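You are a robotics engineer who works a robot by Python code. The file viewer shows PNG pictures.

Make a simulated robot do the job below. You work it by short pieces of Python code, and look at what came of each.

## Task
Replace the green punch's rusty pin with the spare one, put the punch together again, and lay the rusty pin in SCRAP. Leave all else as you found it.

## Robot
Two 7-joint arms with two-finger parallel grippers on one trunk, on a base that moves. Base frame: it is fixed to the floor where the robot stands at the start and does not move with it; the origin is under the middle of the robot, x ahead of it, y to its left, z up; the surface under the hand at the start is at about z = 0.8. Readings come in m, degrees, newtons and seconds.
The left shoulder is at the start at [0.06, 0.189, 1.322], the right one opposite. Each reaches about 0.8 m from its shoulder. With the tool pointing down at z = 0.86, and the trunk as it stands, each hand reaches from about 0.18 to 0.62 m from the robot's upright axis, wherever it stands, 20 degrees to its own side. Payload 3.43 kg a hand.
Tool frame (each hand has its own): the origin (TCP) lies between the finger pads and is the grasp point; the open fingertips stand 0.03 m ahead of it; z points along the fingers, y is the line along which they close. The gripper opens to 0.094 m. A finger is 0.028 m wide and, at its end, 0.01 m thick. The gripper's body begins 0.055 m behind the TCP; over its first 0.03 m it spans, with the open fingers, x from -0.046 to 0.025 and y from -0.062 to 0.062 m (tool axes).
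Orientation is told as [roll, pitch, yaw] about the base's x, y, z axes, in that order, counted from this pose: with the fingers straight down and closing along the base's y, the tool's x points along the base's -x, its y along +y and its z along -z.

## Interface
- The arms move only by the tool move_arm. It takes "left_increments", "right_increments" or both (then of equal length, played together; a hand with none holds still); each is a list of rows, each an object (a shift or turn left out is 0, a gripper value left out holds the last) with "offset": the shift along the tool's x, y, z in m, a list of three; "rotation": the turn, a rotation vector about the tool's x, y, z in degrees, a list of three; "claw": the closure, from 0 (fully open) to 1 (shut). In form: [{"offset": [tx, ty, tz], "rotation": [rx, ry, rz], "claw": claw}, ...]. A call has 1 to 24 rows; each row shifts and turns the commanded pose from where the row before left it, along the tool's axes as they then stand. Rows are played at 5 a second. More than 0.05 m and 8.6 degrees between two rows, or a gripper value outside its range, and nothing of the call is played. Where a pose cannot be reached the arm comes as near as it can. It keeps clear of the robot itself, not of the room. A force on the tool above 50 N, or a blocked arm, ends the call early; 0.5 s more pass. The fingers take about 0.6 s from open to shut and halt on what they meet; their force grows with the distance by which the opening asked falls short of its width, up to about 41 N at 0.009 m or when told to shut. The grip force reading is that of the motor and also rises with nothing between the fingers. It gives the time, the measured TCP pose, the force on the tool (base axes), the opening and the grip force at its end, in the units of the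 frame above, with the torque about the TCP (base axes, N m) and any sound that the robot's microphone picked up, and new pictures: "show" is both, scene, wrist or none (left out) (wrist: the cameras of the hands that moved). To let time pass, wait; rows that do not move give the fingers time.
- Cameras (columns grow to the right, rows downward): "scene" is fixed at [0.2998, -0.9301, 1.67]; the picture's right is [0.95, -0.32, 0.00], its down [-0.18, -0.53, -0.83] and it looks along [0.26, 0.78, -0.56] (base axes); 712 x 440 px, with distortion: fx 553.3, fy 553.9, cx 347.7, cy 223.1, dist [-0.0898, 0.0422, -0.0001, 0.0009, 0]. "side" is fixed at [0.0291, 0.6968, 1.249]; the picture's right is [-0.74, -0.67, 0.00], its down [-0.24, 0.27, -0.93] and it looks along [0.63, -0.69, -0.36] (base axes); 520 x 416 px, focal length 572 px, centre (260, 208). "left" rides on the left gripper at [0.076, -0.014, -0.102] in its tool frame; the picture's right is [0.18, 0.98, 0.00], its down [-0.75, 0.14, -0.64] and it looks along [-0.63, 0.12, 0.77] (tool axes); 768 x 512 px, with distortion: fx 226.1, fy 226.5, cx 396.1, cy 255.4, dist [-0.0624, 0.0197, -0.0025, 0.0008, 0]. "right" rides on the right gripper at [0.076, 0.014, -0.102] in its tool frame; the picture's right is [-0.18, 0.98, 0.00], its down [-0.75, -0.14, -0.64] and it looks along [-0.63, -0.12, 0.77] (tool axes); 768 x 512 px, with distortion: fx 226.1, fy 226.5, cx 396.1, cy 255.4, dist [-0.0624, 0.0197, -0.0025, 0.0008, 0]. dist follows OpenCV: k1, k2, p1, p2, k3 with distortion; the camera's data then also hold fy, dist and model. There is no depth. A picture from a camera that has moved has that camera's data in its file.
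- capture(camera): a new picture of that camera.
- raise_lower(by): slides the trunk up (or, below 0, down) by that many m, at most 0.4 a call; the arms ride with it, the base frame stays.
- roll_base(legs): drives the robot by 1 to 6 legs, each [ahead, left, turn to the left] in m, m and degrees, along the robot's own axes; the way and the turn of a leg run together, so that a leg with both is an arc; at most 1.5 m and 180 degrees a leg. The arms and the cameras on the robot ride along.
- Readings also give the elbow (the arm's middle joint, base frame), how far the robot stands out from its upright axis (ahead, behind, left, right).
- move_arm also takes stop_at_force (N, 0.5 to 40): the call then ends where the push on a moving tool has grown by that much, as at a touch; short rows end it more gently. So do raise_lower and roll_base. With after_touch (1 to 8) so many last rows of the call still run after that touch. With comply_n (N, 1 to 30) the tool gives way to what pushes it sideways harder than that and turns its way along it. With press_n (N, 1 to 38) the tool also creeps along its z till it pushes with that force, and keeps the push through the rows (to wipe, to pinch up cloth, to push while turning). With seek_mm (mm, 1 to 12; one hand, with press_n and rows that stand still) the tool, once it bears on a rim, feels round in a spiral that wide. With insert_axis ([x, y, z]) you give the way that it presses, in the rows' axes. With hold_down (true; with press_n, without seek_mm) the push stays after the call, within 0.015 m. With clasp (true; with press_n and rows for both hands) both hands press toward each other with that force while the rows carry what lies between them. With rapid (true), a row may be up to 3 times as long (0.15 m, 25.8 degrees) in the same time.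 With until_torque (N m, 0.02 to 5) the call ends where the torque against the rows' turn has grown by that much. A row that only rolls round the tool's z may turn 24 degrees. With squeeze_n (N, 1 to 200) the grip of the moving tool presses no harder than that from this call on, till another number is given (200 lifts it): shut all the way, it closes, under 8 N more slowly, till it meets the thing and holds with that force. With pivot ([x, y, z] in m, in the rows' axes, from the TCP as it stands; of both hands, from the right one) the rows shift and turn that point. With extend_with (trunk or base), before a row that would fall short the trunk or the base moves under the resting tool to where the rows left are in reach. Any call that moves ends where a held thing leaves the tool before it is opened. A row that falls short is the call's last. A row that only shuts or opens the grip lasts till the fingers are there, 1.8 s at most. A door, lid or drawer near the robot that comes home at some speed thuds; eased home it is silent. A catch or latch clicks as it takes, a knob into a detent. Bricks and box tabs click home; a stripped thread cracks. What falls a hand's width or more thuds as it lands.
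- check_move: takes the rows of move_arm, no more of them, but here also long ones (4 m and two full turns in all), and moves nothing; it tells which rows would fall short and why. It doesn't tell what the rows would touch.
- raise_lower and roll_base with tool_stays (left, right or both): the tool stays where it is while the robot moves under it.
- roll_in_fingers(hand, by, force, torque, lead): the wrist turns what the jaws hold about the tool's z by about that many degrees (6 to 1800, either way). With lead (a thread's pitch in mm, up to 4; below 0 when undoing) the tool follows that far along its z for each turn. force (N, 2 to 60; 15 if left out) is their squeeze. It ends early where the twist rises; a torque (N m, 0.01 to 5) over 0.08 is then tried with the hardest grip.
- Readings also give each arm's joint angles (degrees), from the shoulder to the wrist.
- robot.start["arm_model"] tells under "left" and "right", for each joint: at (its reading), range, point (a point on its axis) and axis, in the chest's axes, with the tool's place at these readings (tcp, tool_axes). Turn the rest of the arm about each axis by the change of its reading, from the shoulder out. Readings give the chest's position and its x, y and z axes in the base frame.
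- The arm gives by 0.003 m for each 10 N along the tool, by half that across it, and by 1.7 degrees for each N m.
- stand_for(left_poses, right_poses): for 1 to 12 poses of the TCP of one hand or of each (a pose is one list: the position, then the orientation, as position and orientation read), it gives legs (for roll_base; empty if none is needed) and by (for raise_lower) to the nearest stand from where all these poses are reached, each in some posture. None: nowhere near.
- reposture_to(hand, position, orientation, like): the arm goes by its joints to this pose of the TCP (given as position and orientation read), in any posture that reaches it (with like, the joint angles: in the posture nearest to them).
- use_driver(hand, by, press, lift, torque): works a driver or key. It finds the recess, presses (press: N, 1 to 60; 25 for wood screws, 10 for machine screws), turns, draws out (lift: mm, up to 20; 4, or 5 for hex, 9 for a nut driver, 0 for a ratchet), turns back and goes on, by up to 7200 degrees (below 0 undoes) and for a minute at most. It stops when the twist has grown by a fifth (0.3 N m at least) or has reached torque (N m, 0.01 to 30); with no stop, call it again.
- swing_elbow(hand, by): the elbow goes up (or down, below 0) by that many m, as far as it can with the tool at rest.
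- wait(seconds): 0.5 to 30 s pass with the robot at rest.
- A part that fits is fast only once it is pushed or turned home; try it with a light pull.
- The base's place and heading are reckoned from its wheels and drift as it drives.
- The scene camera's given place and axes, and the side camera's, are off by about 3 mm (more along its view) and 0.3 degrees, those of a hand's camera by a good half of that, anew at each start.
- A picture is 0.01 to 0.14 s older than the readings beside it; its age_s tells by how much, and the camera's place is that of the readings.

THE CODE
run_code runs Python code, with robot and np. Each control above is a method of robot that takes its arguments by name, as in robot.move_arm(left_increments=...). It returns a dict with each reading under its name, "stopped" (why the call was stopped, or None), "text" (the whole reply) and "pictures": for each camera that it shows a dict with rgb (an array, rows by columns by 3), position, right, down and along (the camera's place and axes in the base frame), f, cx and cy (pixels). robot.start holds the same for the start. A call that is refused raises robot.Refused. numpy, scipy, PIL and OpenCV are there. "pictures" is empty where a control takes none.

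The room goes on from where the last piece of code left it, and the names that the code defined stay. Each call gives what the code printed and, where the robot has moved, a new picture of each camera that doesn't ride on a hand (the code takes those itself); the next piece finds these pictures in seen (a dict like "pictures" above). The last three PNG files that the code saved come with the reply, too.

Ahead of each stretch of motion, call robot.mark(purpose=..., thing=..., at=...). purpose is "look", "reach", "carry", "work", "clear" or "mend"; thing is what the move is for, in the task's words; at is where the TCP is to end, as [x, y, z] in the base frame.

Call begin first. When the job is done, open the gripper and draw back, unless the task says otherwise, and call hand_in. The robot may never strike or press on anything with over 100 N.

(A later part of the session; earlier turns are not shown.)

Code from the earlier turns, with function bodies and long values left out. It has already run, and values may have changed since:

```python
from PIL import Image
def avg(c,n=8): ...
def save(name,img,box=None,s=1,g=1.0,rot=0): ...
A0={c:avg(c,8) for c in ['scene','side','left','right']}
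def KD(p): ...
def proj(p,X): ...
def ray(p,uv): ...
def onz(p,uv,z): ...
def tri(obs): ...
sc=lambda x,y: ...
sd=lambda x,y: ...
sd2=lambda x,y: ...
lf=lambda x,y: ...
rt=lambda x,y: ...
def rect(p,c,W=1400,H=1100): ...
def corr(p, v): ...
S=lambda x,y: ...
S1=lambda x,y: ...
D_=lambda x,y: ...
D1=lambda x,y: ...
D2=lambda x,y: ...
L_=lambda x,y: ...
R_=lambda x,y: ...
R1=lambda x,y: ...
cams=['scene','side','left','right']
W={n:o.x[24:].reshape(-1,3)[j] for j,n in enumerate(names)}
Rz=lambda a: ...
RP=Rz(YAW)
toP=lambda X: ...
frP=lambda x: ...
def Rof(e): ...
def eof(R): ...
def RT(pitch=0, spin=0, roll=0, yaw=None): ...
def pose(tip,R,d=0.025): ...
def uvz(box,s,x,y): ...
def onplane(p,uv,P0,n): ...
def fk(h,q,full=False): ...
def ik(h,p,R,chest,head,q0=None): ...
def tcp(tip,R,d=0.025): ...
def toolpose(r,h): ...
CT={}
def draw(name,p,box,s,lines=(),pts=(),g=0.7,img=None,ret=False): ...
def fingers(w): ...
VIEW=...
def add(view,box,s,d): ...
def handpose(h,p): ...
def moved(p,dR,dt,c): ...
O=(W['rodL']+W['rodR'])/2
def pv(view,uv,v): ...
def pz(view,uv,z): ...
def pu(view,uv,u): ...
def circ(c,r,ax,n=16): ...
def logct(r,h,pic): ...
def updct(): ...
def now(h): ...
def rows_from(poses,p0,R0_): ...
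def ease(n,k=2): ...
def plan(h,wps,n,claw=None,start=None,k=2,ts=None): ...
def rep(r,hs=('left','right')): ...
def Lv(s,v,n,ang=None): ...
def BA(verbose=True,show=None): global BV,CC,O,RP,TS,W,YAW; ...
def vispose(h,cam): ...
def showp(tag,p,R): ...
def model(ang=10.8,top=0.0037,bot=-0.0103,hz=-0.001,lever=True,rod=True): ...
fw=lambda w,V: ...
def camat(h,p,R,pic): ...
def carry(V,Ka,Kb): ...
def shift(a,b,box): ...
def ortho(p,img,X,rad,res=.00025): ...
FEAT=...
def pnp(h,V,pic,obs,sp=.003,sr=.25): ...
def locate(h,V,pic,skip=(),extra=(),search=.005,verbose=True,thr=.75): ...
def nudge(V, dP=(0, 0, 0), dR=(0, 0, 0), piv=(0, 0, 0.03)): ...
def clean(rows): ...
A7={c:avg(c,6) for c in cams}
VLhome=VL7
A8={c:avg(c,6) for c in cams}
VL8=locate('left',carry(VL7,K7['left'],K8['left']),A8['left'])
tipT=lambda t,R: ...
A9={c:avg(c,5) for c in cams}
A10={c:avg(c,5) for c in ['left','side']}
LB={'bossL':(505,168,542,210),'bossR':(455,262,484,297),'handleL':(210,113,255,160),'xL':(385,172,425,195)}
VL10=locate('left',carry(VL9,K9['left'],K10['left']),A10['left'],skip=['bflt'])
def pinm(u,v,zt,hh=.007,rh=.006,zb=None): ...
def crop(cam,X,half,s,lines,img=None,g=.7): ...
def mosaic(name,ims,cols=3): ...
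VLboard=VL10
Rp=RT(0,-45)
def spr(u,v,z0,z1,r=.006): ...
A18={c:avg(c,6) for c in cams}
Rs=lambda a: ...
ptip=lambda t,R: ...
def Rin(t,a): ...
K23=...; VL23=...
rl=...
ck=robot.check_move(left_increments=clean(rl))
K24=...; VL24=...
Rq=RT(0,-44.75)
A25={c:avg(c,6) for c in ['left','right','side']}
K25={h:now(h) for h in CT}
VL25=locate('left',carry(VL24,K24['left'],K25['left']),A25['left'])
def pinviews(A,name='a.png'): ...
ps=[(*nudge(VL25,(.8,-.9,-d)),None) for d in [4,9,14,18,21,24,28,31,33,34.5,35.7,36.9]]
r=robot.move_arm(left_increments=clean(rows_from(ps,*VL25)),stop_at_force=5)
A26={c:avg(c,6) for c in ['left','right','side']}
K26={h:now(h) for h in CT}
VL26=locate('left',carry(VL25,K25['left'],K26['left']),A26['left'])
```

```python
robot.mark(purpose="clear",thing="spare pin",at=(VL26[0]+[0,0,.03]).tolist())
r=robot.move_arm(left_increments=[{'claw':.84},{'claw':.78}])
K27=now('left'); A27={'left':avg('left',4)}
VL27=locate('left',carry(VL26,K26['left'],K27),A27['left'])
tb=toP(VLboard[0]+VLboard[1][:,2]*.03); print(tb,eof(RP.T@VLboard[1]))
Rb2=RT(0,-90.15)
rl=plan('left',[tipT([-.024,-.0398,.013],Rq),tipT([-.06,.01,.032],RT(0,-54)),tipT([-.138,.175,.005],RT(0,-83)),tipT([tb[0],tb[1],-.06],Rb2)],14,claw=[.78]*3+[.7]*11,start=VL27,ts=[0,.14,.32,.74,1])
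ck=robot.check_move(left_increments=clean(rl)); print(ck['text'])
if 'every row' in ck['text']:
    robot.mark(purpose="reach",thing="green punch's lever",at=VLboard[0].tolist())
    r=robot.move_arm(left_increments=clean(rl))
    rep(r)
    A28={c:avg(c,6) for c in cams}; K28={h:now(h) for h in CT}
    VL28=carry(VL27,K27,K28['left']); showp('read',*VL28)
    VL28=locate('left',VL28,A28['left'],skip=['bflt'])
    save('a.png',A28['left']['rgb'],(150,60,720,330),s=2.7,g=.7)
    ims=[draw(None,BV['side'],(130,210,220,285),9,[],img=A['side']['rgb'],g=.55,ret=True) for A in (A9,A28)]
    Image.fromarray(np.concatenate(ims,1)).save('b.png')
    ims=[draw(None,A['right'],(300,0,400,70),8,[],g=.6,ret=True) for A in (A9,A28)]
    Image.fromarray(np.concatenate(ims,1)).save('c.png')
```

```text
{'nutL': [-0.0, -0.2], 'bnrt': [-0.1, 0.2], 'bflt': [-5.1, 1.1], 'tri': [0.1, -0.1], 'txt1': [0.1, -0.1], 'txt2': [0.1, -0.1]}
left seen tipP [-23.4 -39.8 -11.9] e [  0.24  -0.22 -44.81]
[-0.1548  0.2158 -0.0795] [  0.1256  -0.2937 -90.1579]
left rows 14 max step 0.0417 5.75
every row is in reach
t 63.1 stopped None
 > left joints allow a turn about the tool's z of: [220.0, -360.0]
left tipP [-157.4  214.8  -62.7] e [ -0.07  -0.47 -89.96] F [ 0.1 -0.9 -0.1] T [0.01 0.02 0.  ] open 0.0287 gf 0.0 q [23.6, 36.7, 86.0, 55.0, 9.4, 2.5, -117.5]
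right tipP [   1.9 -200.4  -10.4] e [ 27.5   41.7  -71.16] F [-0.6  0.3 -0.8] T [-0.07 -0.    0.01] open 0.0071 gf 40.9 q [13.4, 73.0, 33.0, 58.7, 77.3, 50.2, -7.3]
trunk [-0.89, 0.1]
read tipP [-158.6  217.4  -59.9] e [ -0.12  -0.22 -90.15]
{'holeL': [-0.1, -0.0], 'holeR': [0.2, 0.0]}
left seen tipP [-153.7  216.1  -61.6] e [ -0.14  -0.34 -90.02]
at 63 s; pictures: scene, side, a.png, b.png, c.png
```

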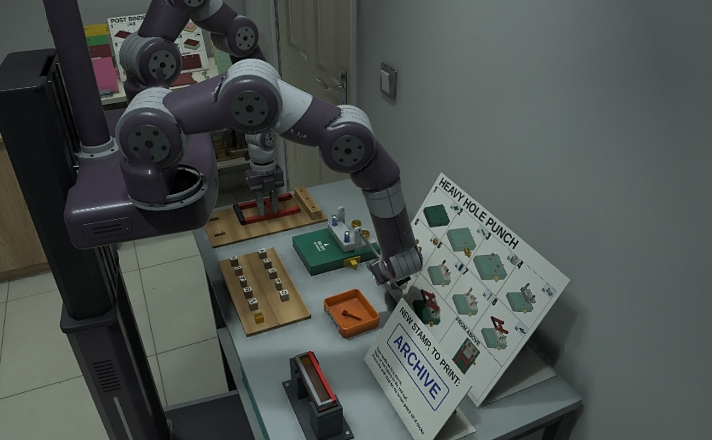

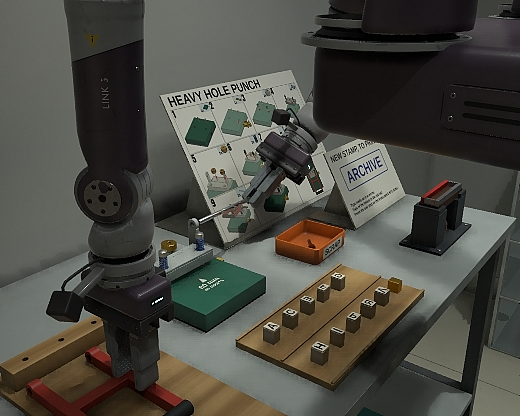

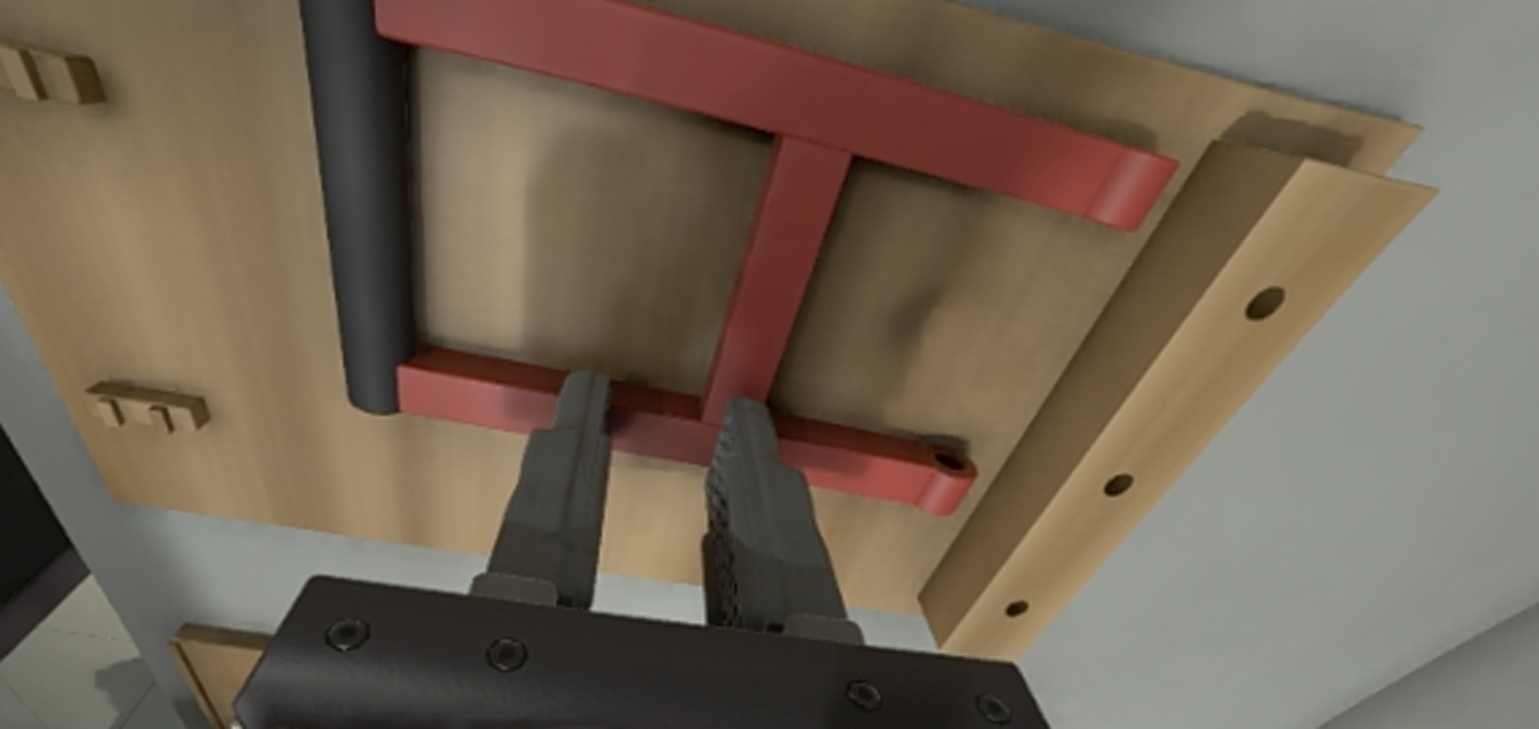

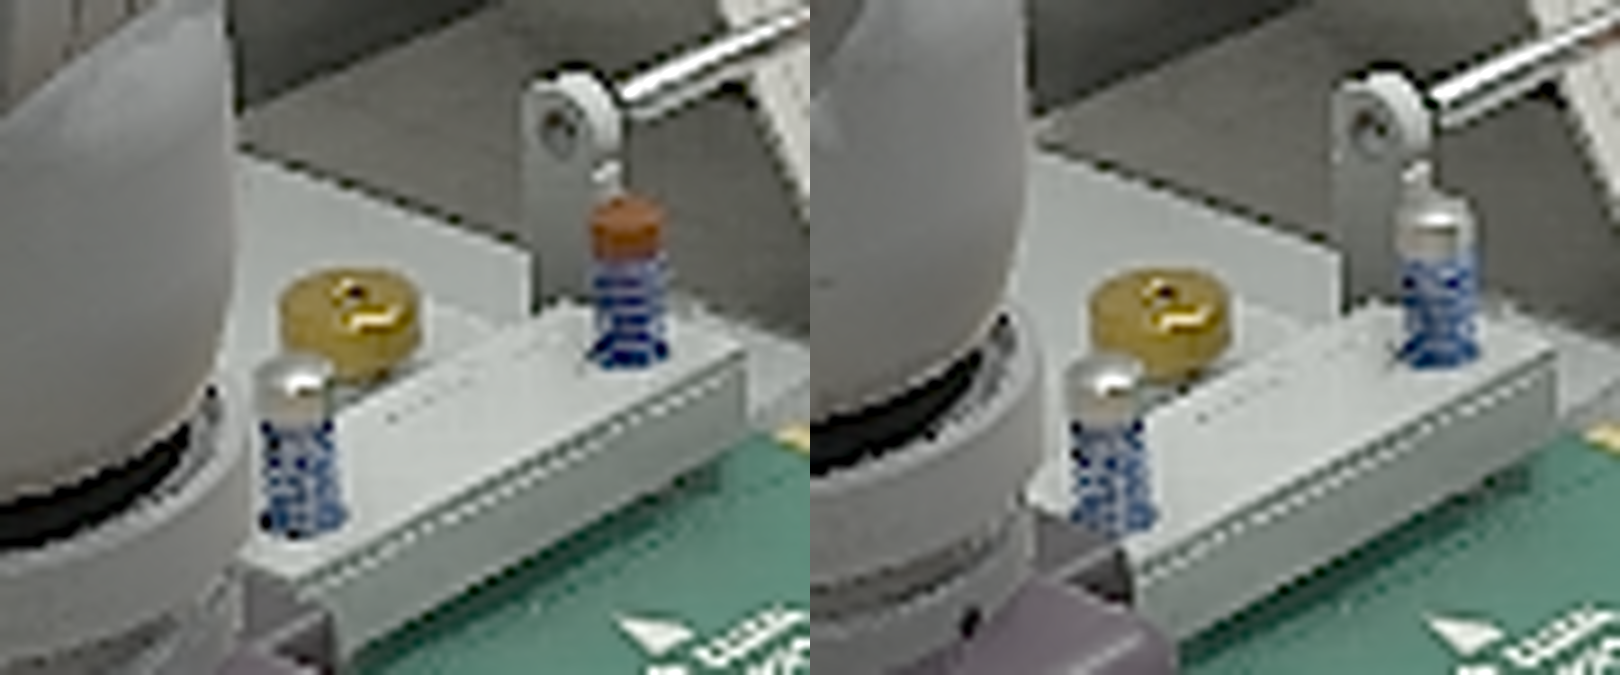

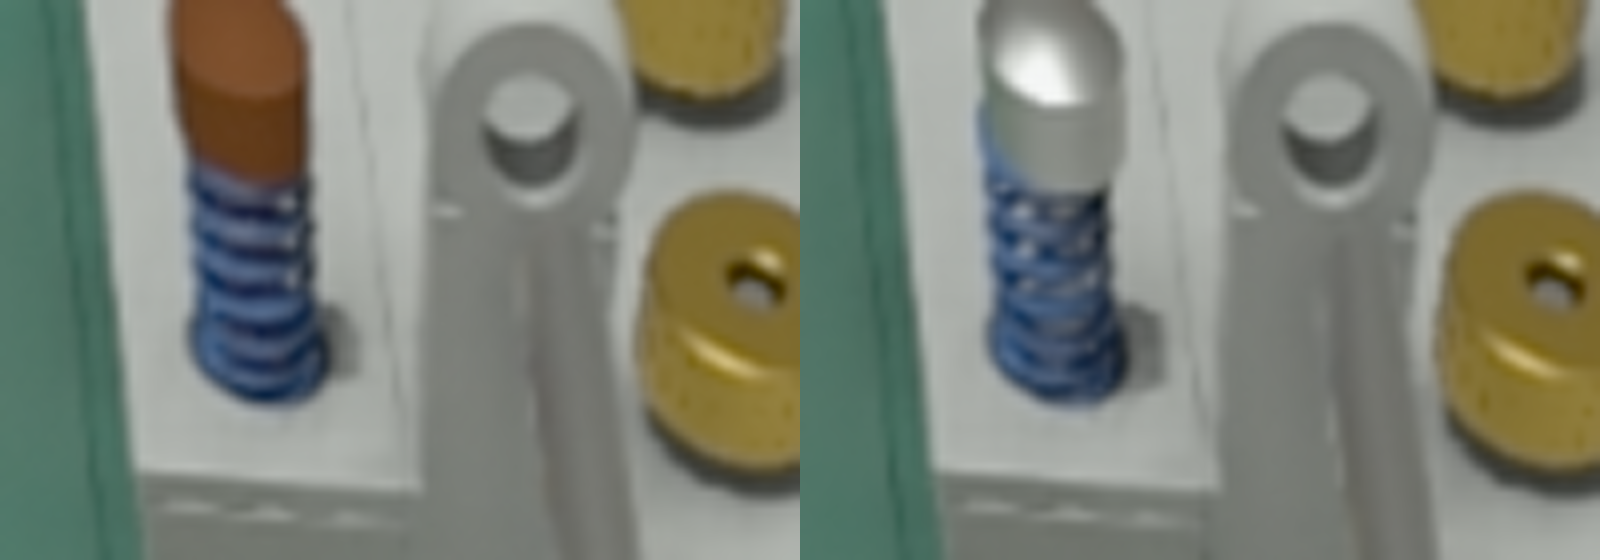

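```python
print(r['text'])
W['holeM']=(W['holeL']+W['holeR'])/2
VL28=locate('left',VL28,A28['left'],skip=['bflt'],extra=[(W['holeM'],uvz((150,60),2.7,1118,485))])
c28=camat('left',*VL28,A28['left']); c10=camat('left',*VL10,A10['left'])
for n,q in dict(xNL=(779,135),xFL=(853,154),xNR=(701,420),hL=(378,35),hR=(398,364)).items(): print(n,toP(onz(c28,uvz((150,60),2.7,*q),O[2]-.0695))*1e3)
def top(cam,img,c,rad=.115):
    a=ortho(cam,img,frP(c),rad,.0003); return (np.clip(a,0,1)*255).astype(np.uint8)
Image.fromarray(np.concatenate([top(c10,A10['left']['rgb'],[-.15,.235,-.0695]),top(c28,A28['left']['rgb'],[-.15,.235,-.0695])],1)).save('a.png')
d=np.abs(A28['scene']['rgb']-A0['scene']['rgb']).max(2)
save('b.png',np.stack([d*4]*3,2),(170,160,600,440),s=3)
d=np.abs(A28['side']['rgb']-A0['side']['rgb']).max(2)
save('c.png',np.stack([d*4]*3,2),s=2.4)
```

```text
t: 63.1
left_position: [0.5003, 0.3945, 0.8558]
left_orientation: [-0.3, -0.4, -84.7]
left_contact_force: [0.2, -0.9, -0.1]
left_wrist_torque: [0.01, 0.02, 0.0]
left_opening: 0.0287
left_grasp_force: 0.0
left_joint angles: [23.6, 36.7, 86.0, 55.0, 9.4, 2.5, -117.5]
left_elbow: [0.4576, 0.3774, 1.3282]
right_position: [0.691, -0.0275, 0.9003]
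right_orientation: [27.4, 41.6, -66.0]
right_contact_force: [-0.6, 0.2, -0.8]
right_wrist_torque: [-0.07, -0.01, 0.01]
right_opening: 0.0071
right_grasp_force: 40.9
right_joint angles: [13.4, 73.0, 33.0, 58.7, 77.3, 50.2, -7.3]
right_elbow: [0.5526, -0.1497, 1.2872]
left joints allow a turn about the tool's z of: [220.0, -360.0]
trunk travel left (down, up): [-0.89, 0.1]
robot x, y, heading: [0.203, 0.1063, -0.1]
stands out: [0.531, 0.262, 0.393, 0.332]
chest position: [0.2075, 0.1061, 1.3195]
chest axes: [[1.0, -0.0032, -0.002], [0.0032, 1.0, -0.0002], [0.002, 0.0002, 1.0]]
{'holeL': [-0.0, -0.0], 'holeR': [0.1, 0.1], 'x0': [-0.1, -0.1]}
left seen tipP [-153.5  215.9  -61.9] e [ -0.14  -0.41 -89.96]
xNL [-142.257   284.0121  -69.5   ]
xFL [-126.5072  283.7585  -69.5   ]
xNR [-143.1407  217.5648  -69.5   ]
hL [-219.9313  286.0637  -69.5   ]
hR [-221.5246  219.1817  -69.5   ]
at 63 s; pictures: a.png, b.png, c.png
```

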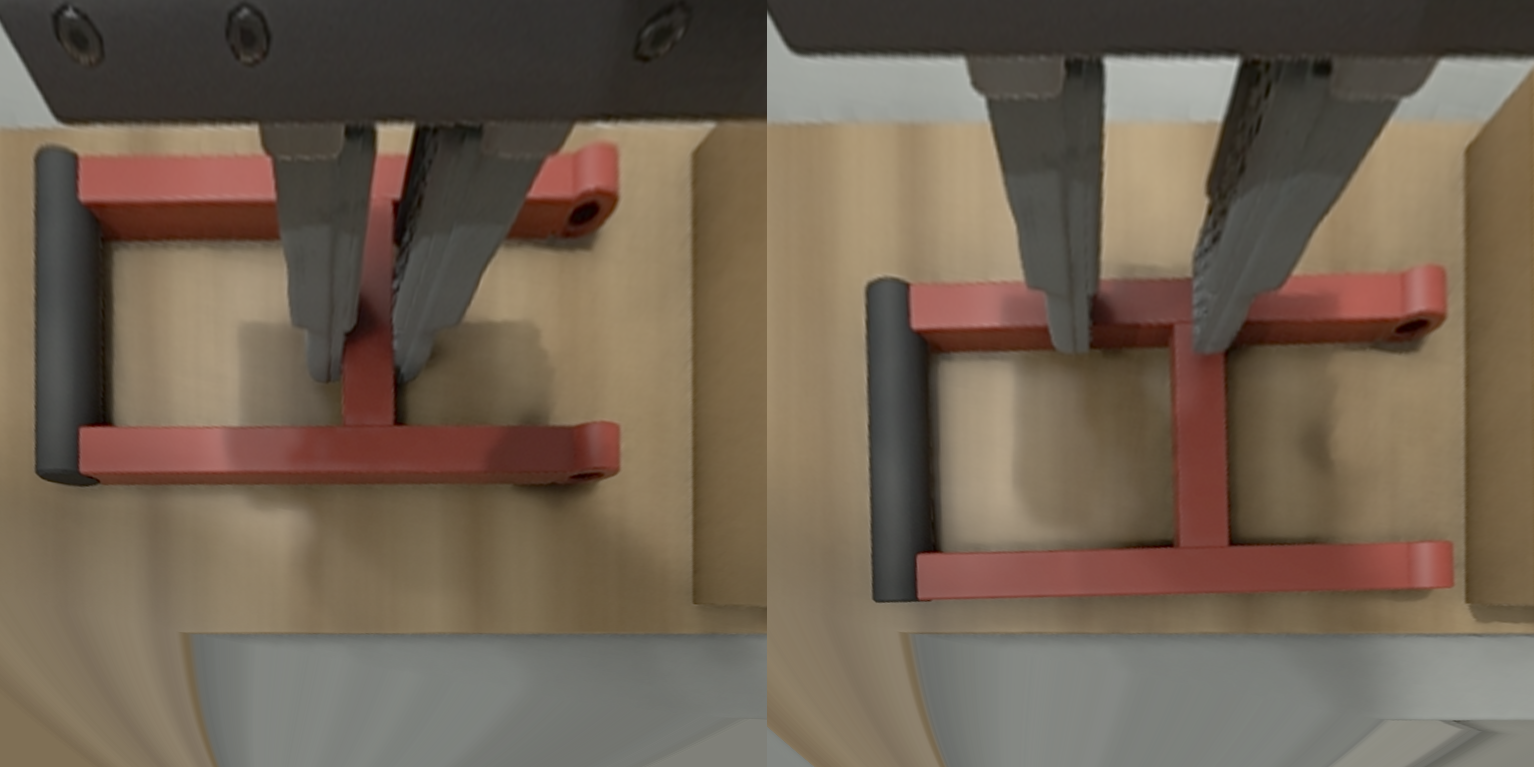

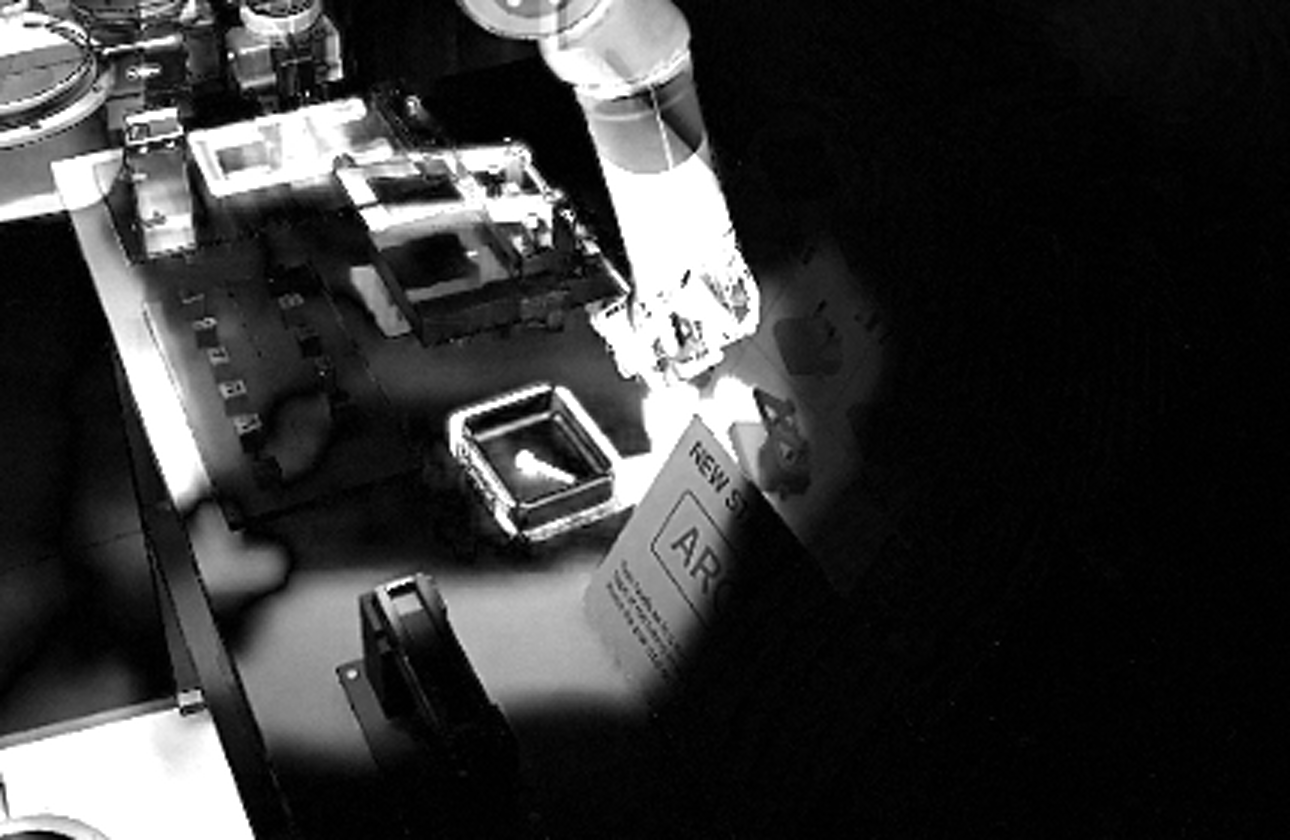

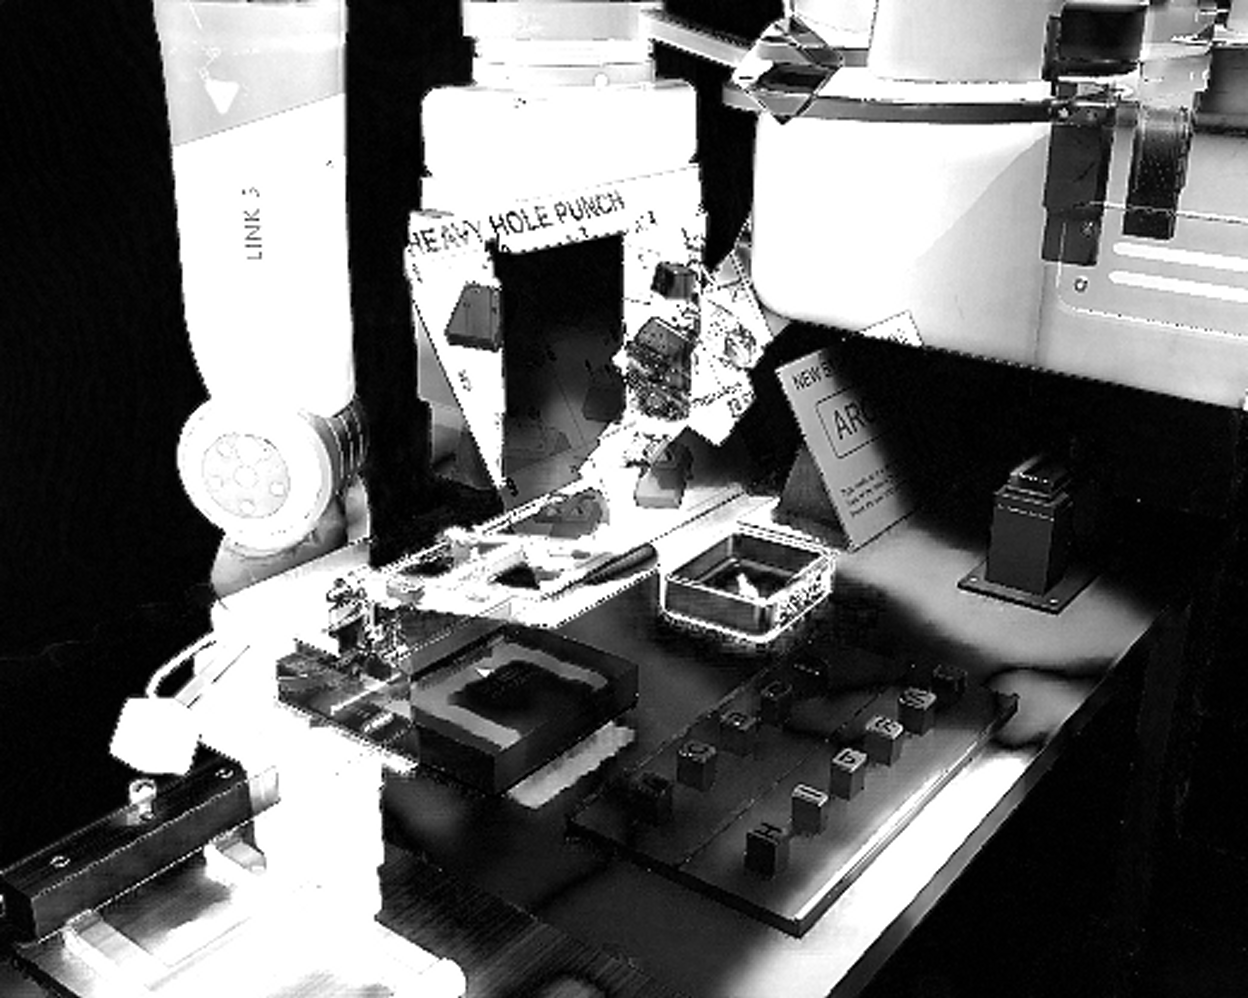

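```python
Rb3=Rz(-1.2)@VL28[1]
robot.mark(purpose="mend",thing="green punch's lever",at=tipT([-.1352,.252,-.0795],Rb3)[0].tolist())
rl=plan('left',[tipT([-.143,.235,-.056],Rz(-.6)@VL28[1]),tipT([-.1352,.252,-.06],Rb3)],6,claw=.7,start=VL28,k=1)
ck=robot.check_move(left_increments=clean(rl)); print(ck['text'])
r=robot.move_arm(left_increments=clean(rl),stop_at_force=4)
rep(r,['left'])
A29={c:avg(c,6) for c in ['left']}; K29={h:now(h) for h in CT}
VL29=carry(VL28,K28['left'],K29['left']); showp('read',*VL29)
BV['L28']=c28; VIEW['L28']=('left',A28['left'],1); FEAT['holeM']=(.008,['L28'])
VL29=locate('left',VL29,A29['left'],skip=['bflt'])
def levertool(V):
    # lever model as it was held at home, carried to hand pose V
    return [(L-VLhome[0])@VLhome[1]@V[1].T+V[0] for L in model(10.1,.004,-.01,-.002)[:14]]
c29=camat('left',*VL29,A29['left'])
tgt=tipT([-.1352,.252,-.0795],RT(0,-91.2))
draw('a.png',c29,(190,70,570,310),4,levertool(tgt))
draw('b.png',c10,(190,70,570,310),4,levertool(VL10))
```

```text
left rows 6 max step 0.0085 0.26
every row is in reach
t 65.9 stopped None
 > left joints allow a turn about the tool's z of: [50.0, -360.0]
left tipP [-139.2  251.1  -60.6] e [ -0.08  -0.47 -90.93] F [-0.6  0.4 -0.3] T [ 0.01 -0.02  0.02] open 0.0287 gf 0.0 q [29.0, 40.4, 79.3, 54.7, 3.2, 5.9, -117.7]
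trunk [-0.89, 0.1]
read tipP [-135.3  252.2  -59.8] e [ -0.16  -0.41 -90.92]
{'holeL': [0.0, -0.0], 'holeM': [-0.0, 0.0]}
left seen tipP [-135.3  250.7  -58.6] e [ -0.15  -0.42 -90.94]
at 66 s; pictures: scene, side, a.png, b.png
```

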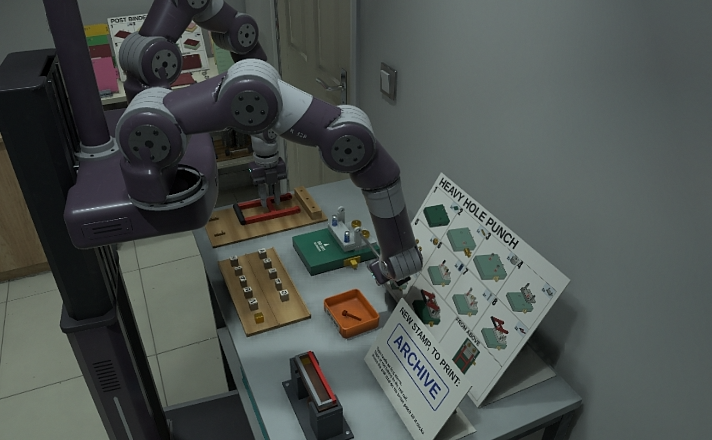

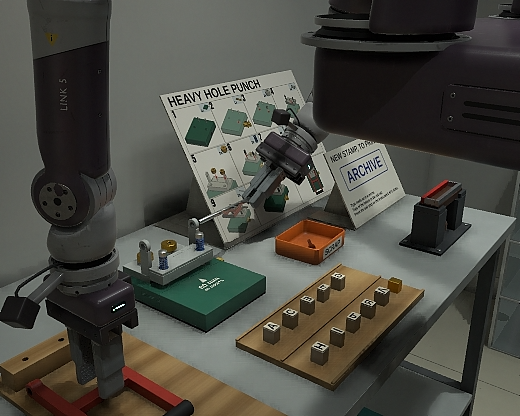

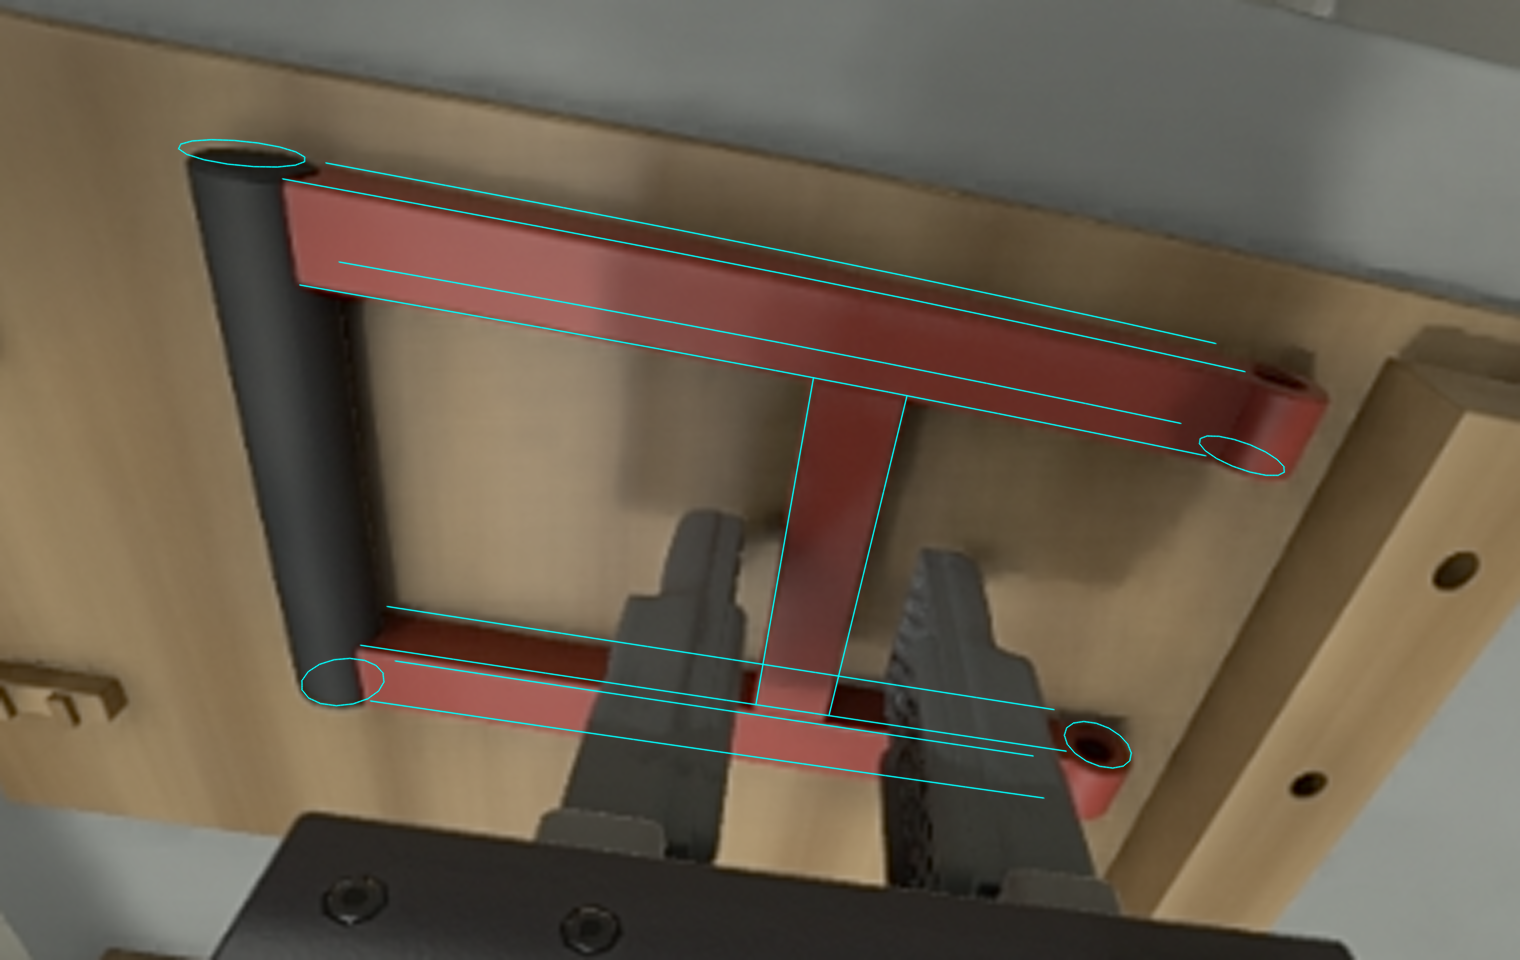

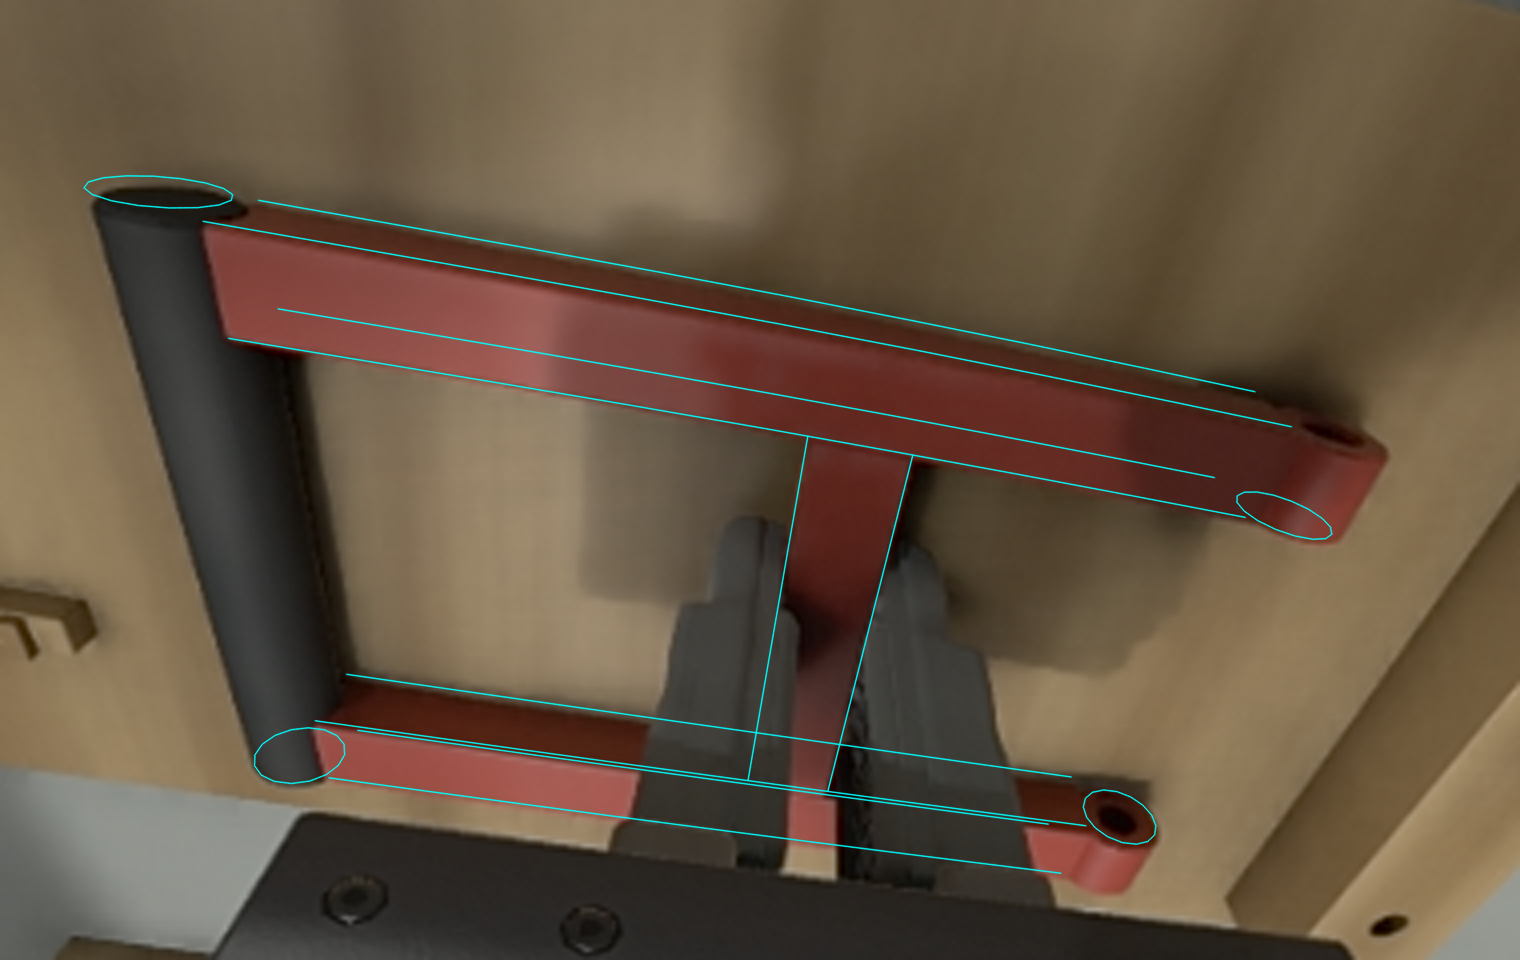

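```python
g=tipT([-.1352,.2515,-.079],Rz(-.25)@VL29[1])
robot.mark(purpose="reach",thing="green punch's lever",at=g[0].tolist())
rl=plan('left',[g],5,claw=.75,start=VL29,k=1)
r=robot.move_arm(left_increments=clean(rl),stop_at_force=4)
rep(r,['left'])
A30a={'left':avg('left',4)}
for k,b in LB.items(): print(k,shift(A10['left']['rgb'],A30a['left']['rgb'],b))
if toP(now('left')[0])[2]-.03<-.076:
    r=robot.move_arm(left_increments=[{'claw':.83},{'claw':1}])
    rep(r,['left'])
A30={c:avg(c,6) for c in ['left']}; K30={h:now(h) for h in CT}
VL30=locate('left',carry(VL29,K29['left'],K30['left']),A30['left'],skip=['bflt'])
for k,b in LB.items(): print(k,shift(A10['left']['rgb'],A30['left']['rgb'],b))
draw('a.png',camat('left',*VL30,A30['left']),(190,70,570,310),4,levertool(VL30))
```

```text
left rows 5 max step 0.0051 0.06
t 67.2 stopped None
 > left joints allow a turn about the tool's z of: [50.0, -360.0]
left tipP [-138.9  251.   -81.1] e [ -0.11  -0.49 -91.25] F [-0.2  1.2  0.2] T [ 0.02 -0.03  0.  ] open 0.0239 gf 0.0 q [29.2, 46.4, 77.7, 50.7, 3.2, 5.4, -118.3]
trunk [-0.89, 0.1]
bossL (array([-2.48, -1.86], dtype=float32), 0.867)
bossR (array([-0.25, -0.42], dtype=float32), 0.837)
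handleL (array([-0.04, -0.23], dtype=float32), 0.984)
xL (array([-1.11, -0.62], dtype=float32), 0.948)
t 68.0 stopped None
 > left_mean force: [0.25, 0.54, 2.58]
 > right_mean force: [-0.21, 0.05, 0.25]
 > left joints allow a turn about the tool's z of: [50.0, -360.0]
left tipP [-137.8  251.   -80.8] e [ -0.08  -0.4  -91.44] F [ 0.8 -0.7  2.1] T [-0.03 -0.08 -0.02] open 0.0143 gf 41.6 q [29.0, 46.6, 77.5, 50.8, 2.3, 5.3, -117.4]
trunk [-0.89, 0.1]
{'holeL': [0.1, 0.1], 'holeM': [-0.2, -0.2]}
left seen tipP [-133.4  251.2  -79.3] e [ -0.16  -0.27 -91.52]
bossL (array([-3.55, -3.89], dtype=float32), 0.797)
bossR (array([ 0.03, -0.6 ], dtype=float32), 0.876)
handleL (array([ 0.38, -0.92], dtype=float32), 0.986)
xL (array([ 0.36, -1.05], dtype=float32), 0.941)
at 68 s; pictures: scene, side, a.png
```

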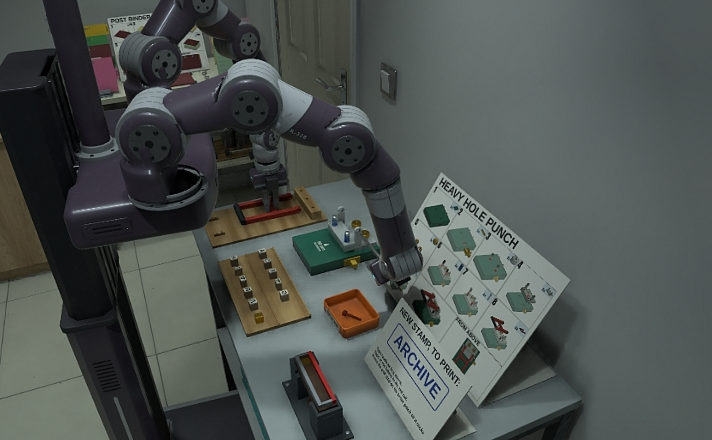

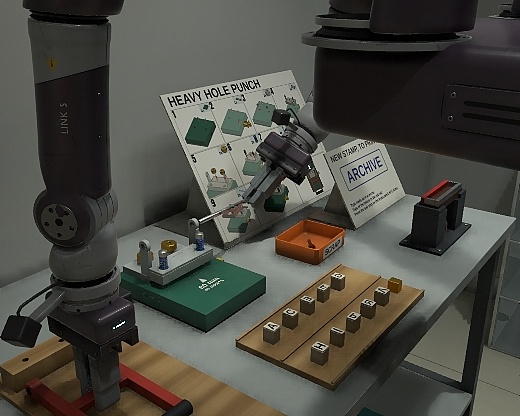

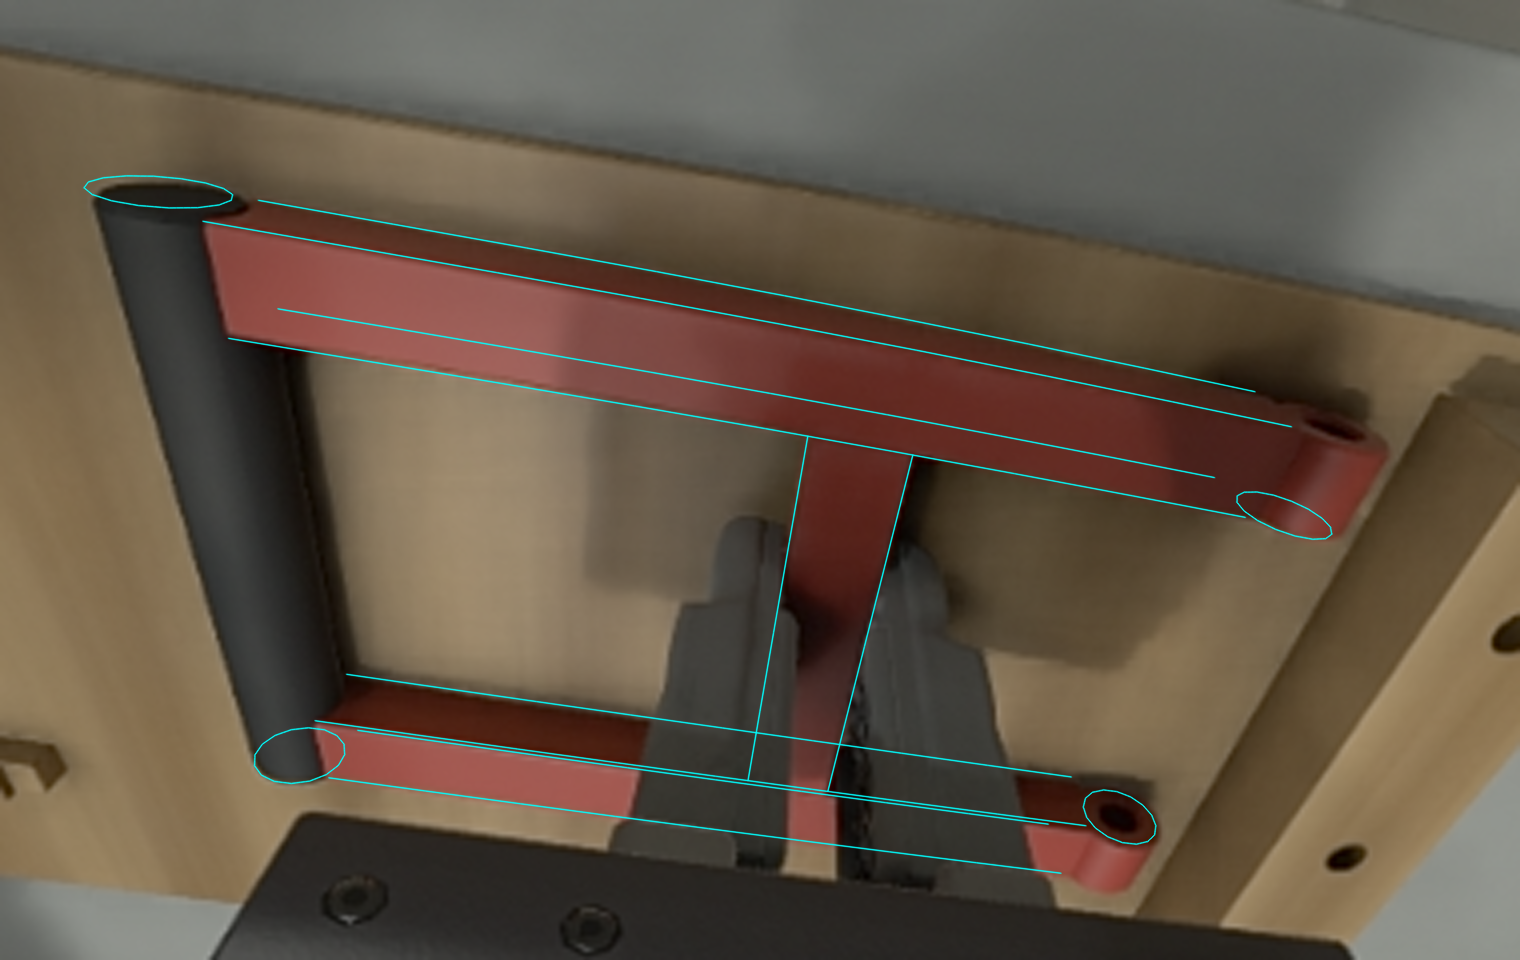

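```python
th=toP(VLhome[0]+VLhome[1][:,2]*.03); print(th)
robot.mark(purpose="carry",thing="green punch's lever",at=VLhome[0].tolist())
rl=plan('left',[tipT([-.132,.25,-.038],VL30[1]),tipT([-.087,.175,.042],RT(-3,-90.8)),tipT([-.069,.05,.06],RT(-8.7,-90.3)),tipT([th[0],th[1],.034],VLhome[1])],15,claw=1,start=VL30,ts=[0,.15,.48,.82,1])
ck=robot.check_move(left_increments=clean(rl)); print(ck['text'])
if 'every row' in ck['text']:
    r=robot.move_arm(left_increments=clean(rl))
    rep(r)
    A31={c:avg(c,6) for c in cams}; K31={h:now(h) for h in CT}
    VL31=carry(VL30,K30['left'],K31['left']); showp('read',*VL31)
    OLD=['tri','txt1','txt2','holeM']
    VL31=locate('left',VL31,A31['left'],skip=OLD,search=.008)
    VL31=locate('left',VL31,A31['left'],skip=OLD)
    VL8b=locate('left',VL8,A8['left'],skip=OLD); VLhome=locate('left',VLhome,A7['left'],skip=OLD)
    ims=[draw(None,A['left'],(420,115,560,300),6,[],g=.7,ret=True) for A in (A8,A31)]
    Image.fromarray(np.concatenate(ims,1)).save('a.png')
    ims=[draw(None,BV['side'],(125,195,285,285),8,[],img=A['side']['rgb'],g=.55,ret=True) for A in (A8,A31)]
    Image.fromarray(np.concatenate(ims,0)).save('b.png')
```

```text
[-0.0668 -0.0001  0.0045]
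left rows 15 max step 0.0328 1.29
every row is in reach
t 72.1 stopped None
 > left joints allow a turn about the tool's z of: [90.0, -250.0]
left tipP [-70.3  -1.1  34.3] e [ -9.87  -0.68 -90.41] F [ 0.4  0.2 -0.1] T [-0.02 -0.05 -0.01] open 0.0143 gf 41.1 q [-14.6, 35.7, 63.1, 55.6, 7.0, 34.9, -76.4]
right tipP [   1.5 -200.8  -10.5] e [ 27.4   41.69 -71.32] F [-1.1  1.  -0.5] T [-0.02  0.01  0.  ] open 0.0071 gf 41.0 q [13.4, 71.4, 34.4, 58.6, 77.1, 50.2, -7.1]
trunk [-0.89, 0.1]
read tipP [-66.1  -1.3  35.2] e [ -9.94  -0.55 -90.49]
{'nutR': [0.1, 0.1], 'bnrt': [-0.3, 0.0], 'bflt': [-0.1, -0.0], 'H': [-0.0, 0.1], 'I': [-0.1, 0.0], 'P': [0.1, 0.0], 'R': [0.0, -0.0], 'V': [0.0, 0.1], 'A': [0.1, -0.1], 'E': [0.1, -0.4]}
left seen tipP [-68.5   0.9  33.9] e [ -9.95  -0.57 -90.4 ]
{'nutR': [0.1, 0.1], 'bnlt': [0.2, 0.4], 'bnrt': [-0.3, -0.1], 'bflt': [-0.0, -0.2], 'H': [-0.1, 0.0], 'I': [-0.0, 0.0], 'P': [-0.0, -0.0], 'R': [0.0, -0.0], 'V': [0.1, 0.1], 'A': [0.1, 0.0], 'E': [-0.2, -0.4]}
left seen tipP [-68.2   1.   33.8] e [-10.01  -0.61 -90.43]
{'nutR': [0.1, -0.0], 'bnlt': [0.0, 0.3], 'bnrt': [-0.2, -0.0], 'bflt': [0.1, -0.0], 'H': [-0.0, 0.0], 'I': [-0.0, 0.0], 'P': [-0.0, 0.0], 'R': [-0.0, 0.0], 'V': [0.1, -0.0], 'A': [0.0, 0.0], 'E': [-0.1, -0.6]}
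left seen tipP [-67.3   0.7  31. ] e [-10.17  -0.35 -90.26]
{'nutL': [0.1, 0.0], 'nutR': [0.1, -0.0], 'bnlt': [-0.2, -0.0], 'bnrt': [-0.1, -0.1], 'bflt': [0.0, 0.0], 'H': [-0.0, -0.0], 'I': [0.0, 0.0], 'P': [0.0, 0.0], 'R': [-0.2, -0.0], 'V': [0.0, 0.0], 'A': [0.3, 0.1]}
left seen tipP [-66.9  -0.    4.6] e [-10.05  -0.4  -90.22]
at 72 s; pictures: scene, side, a.png, b.png
```

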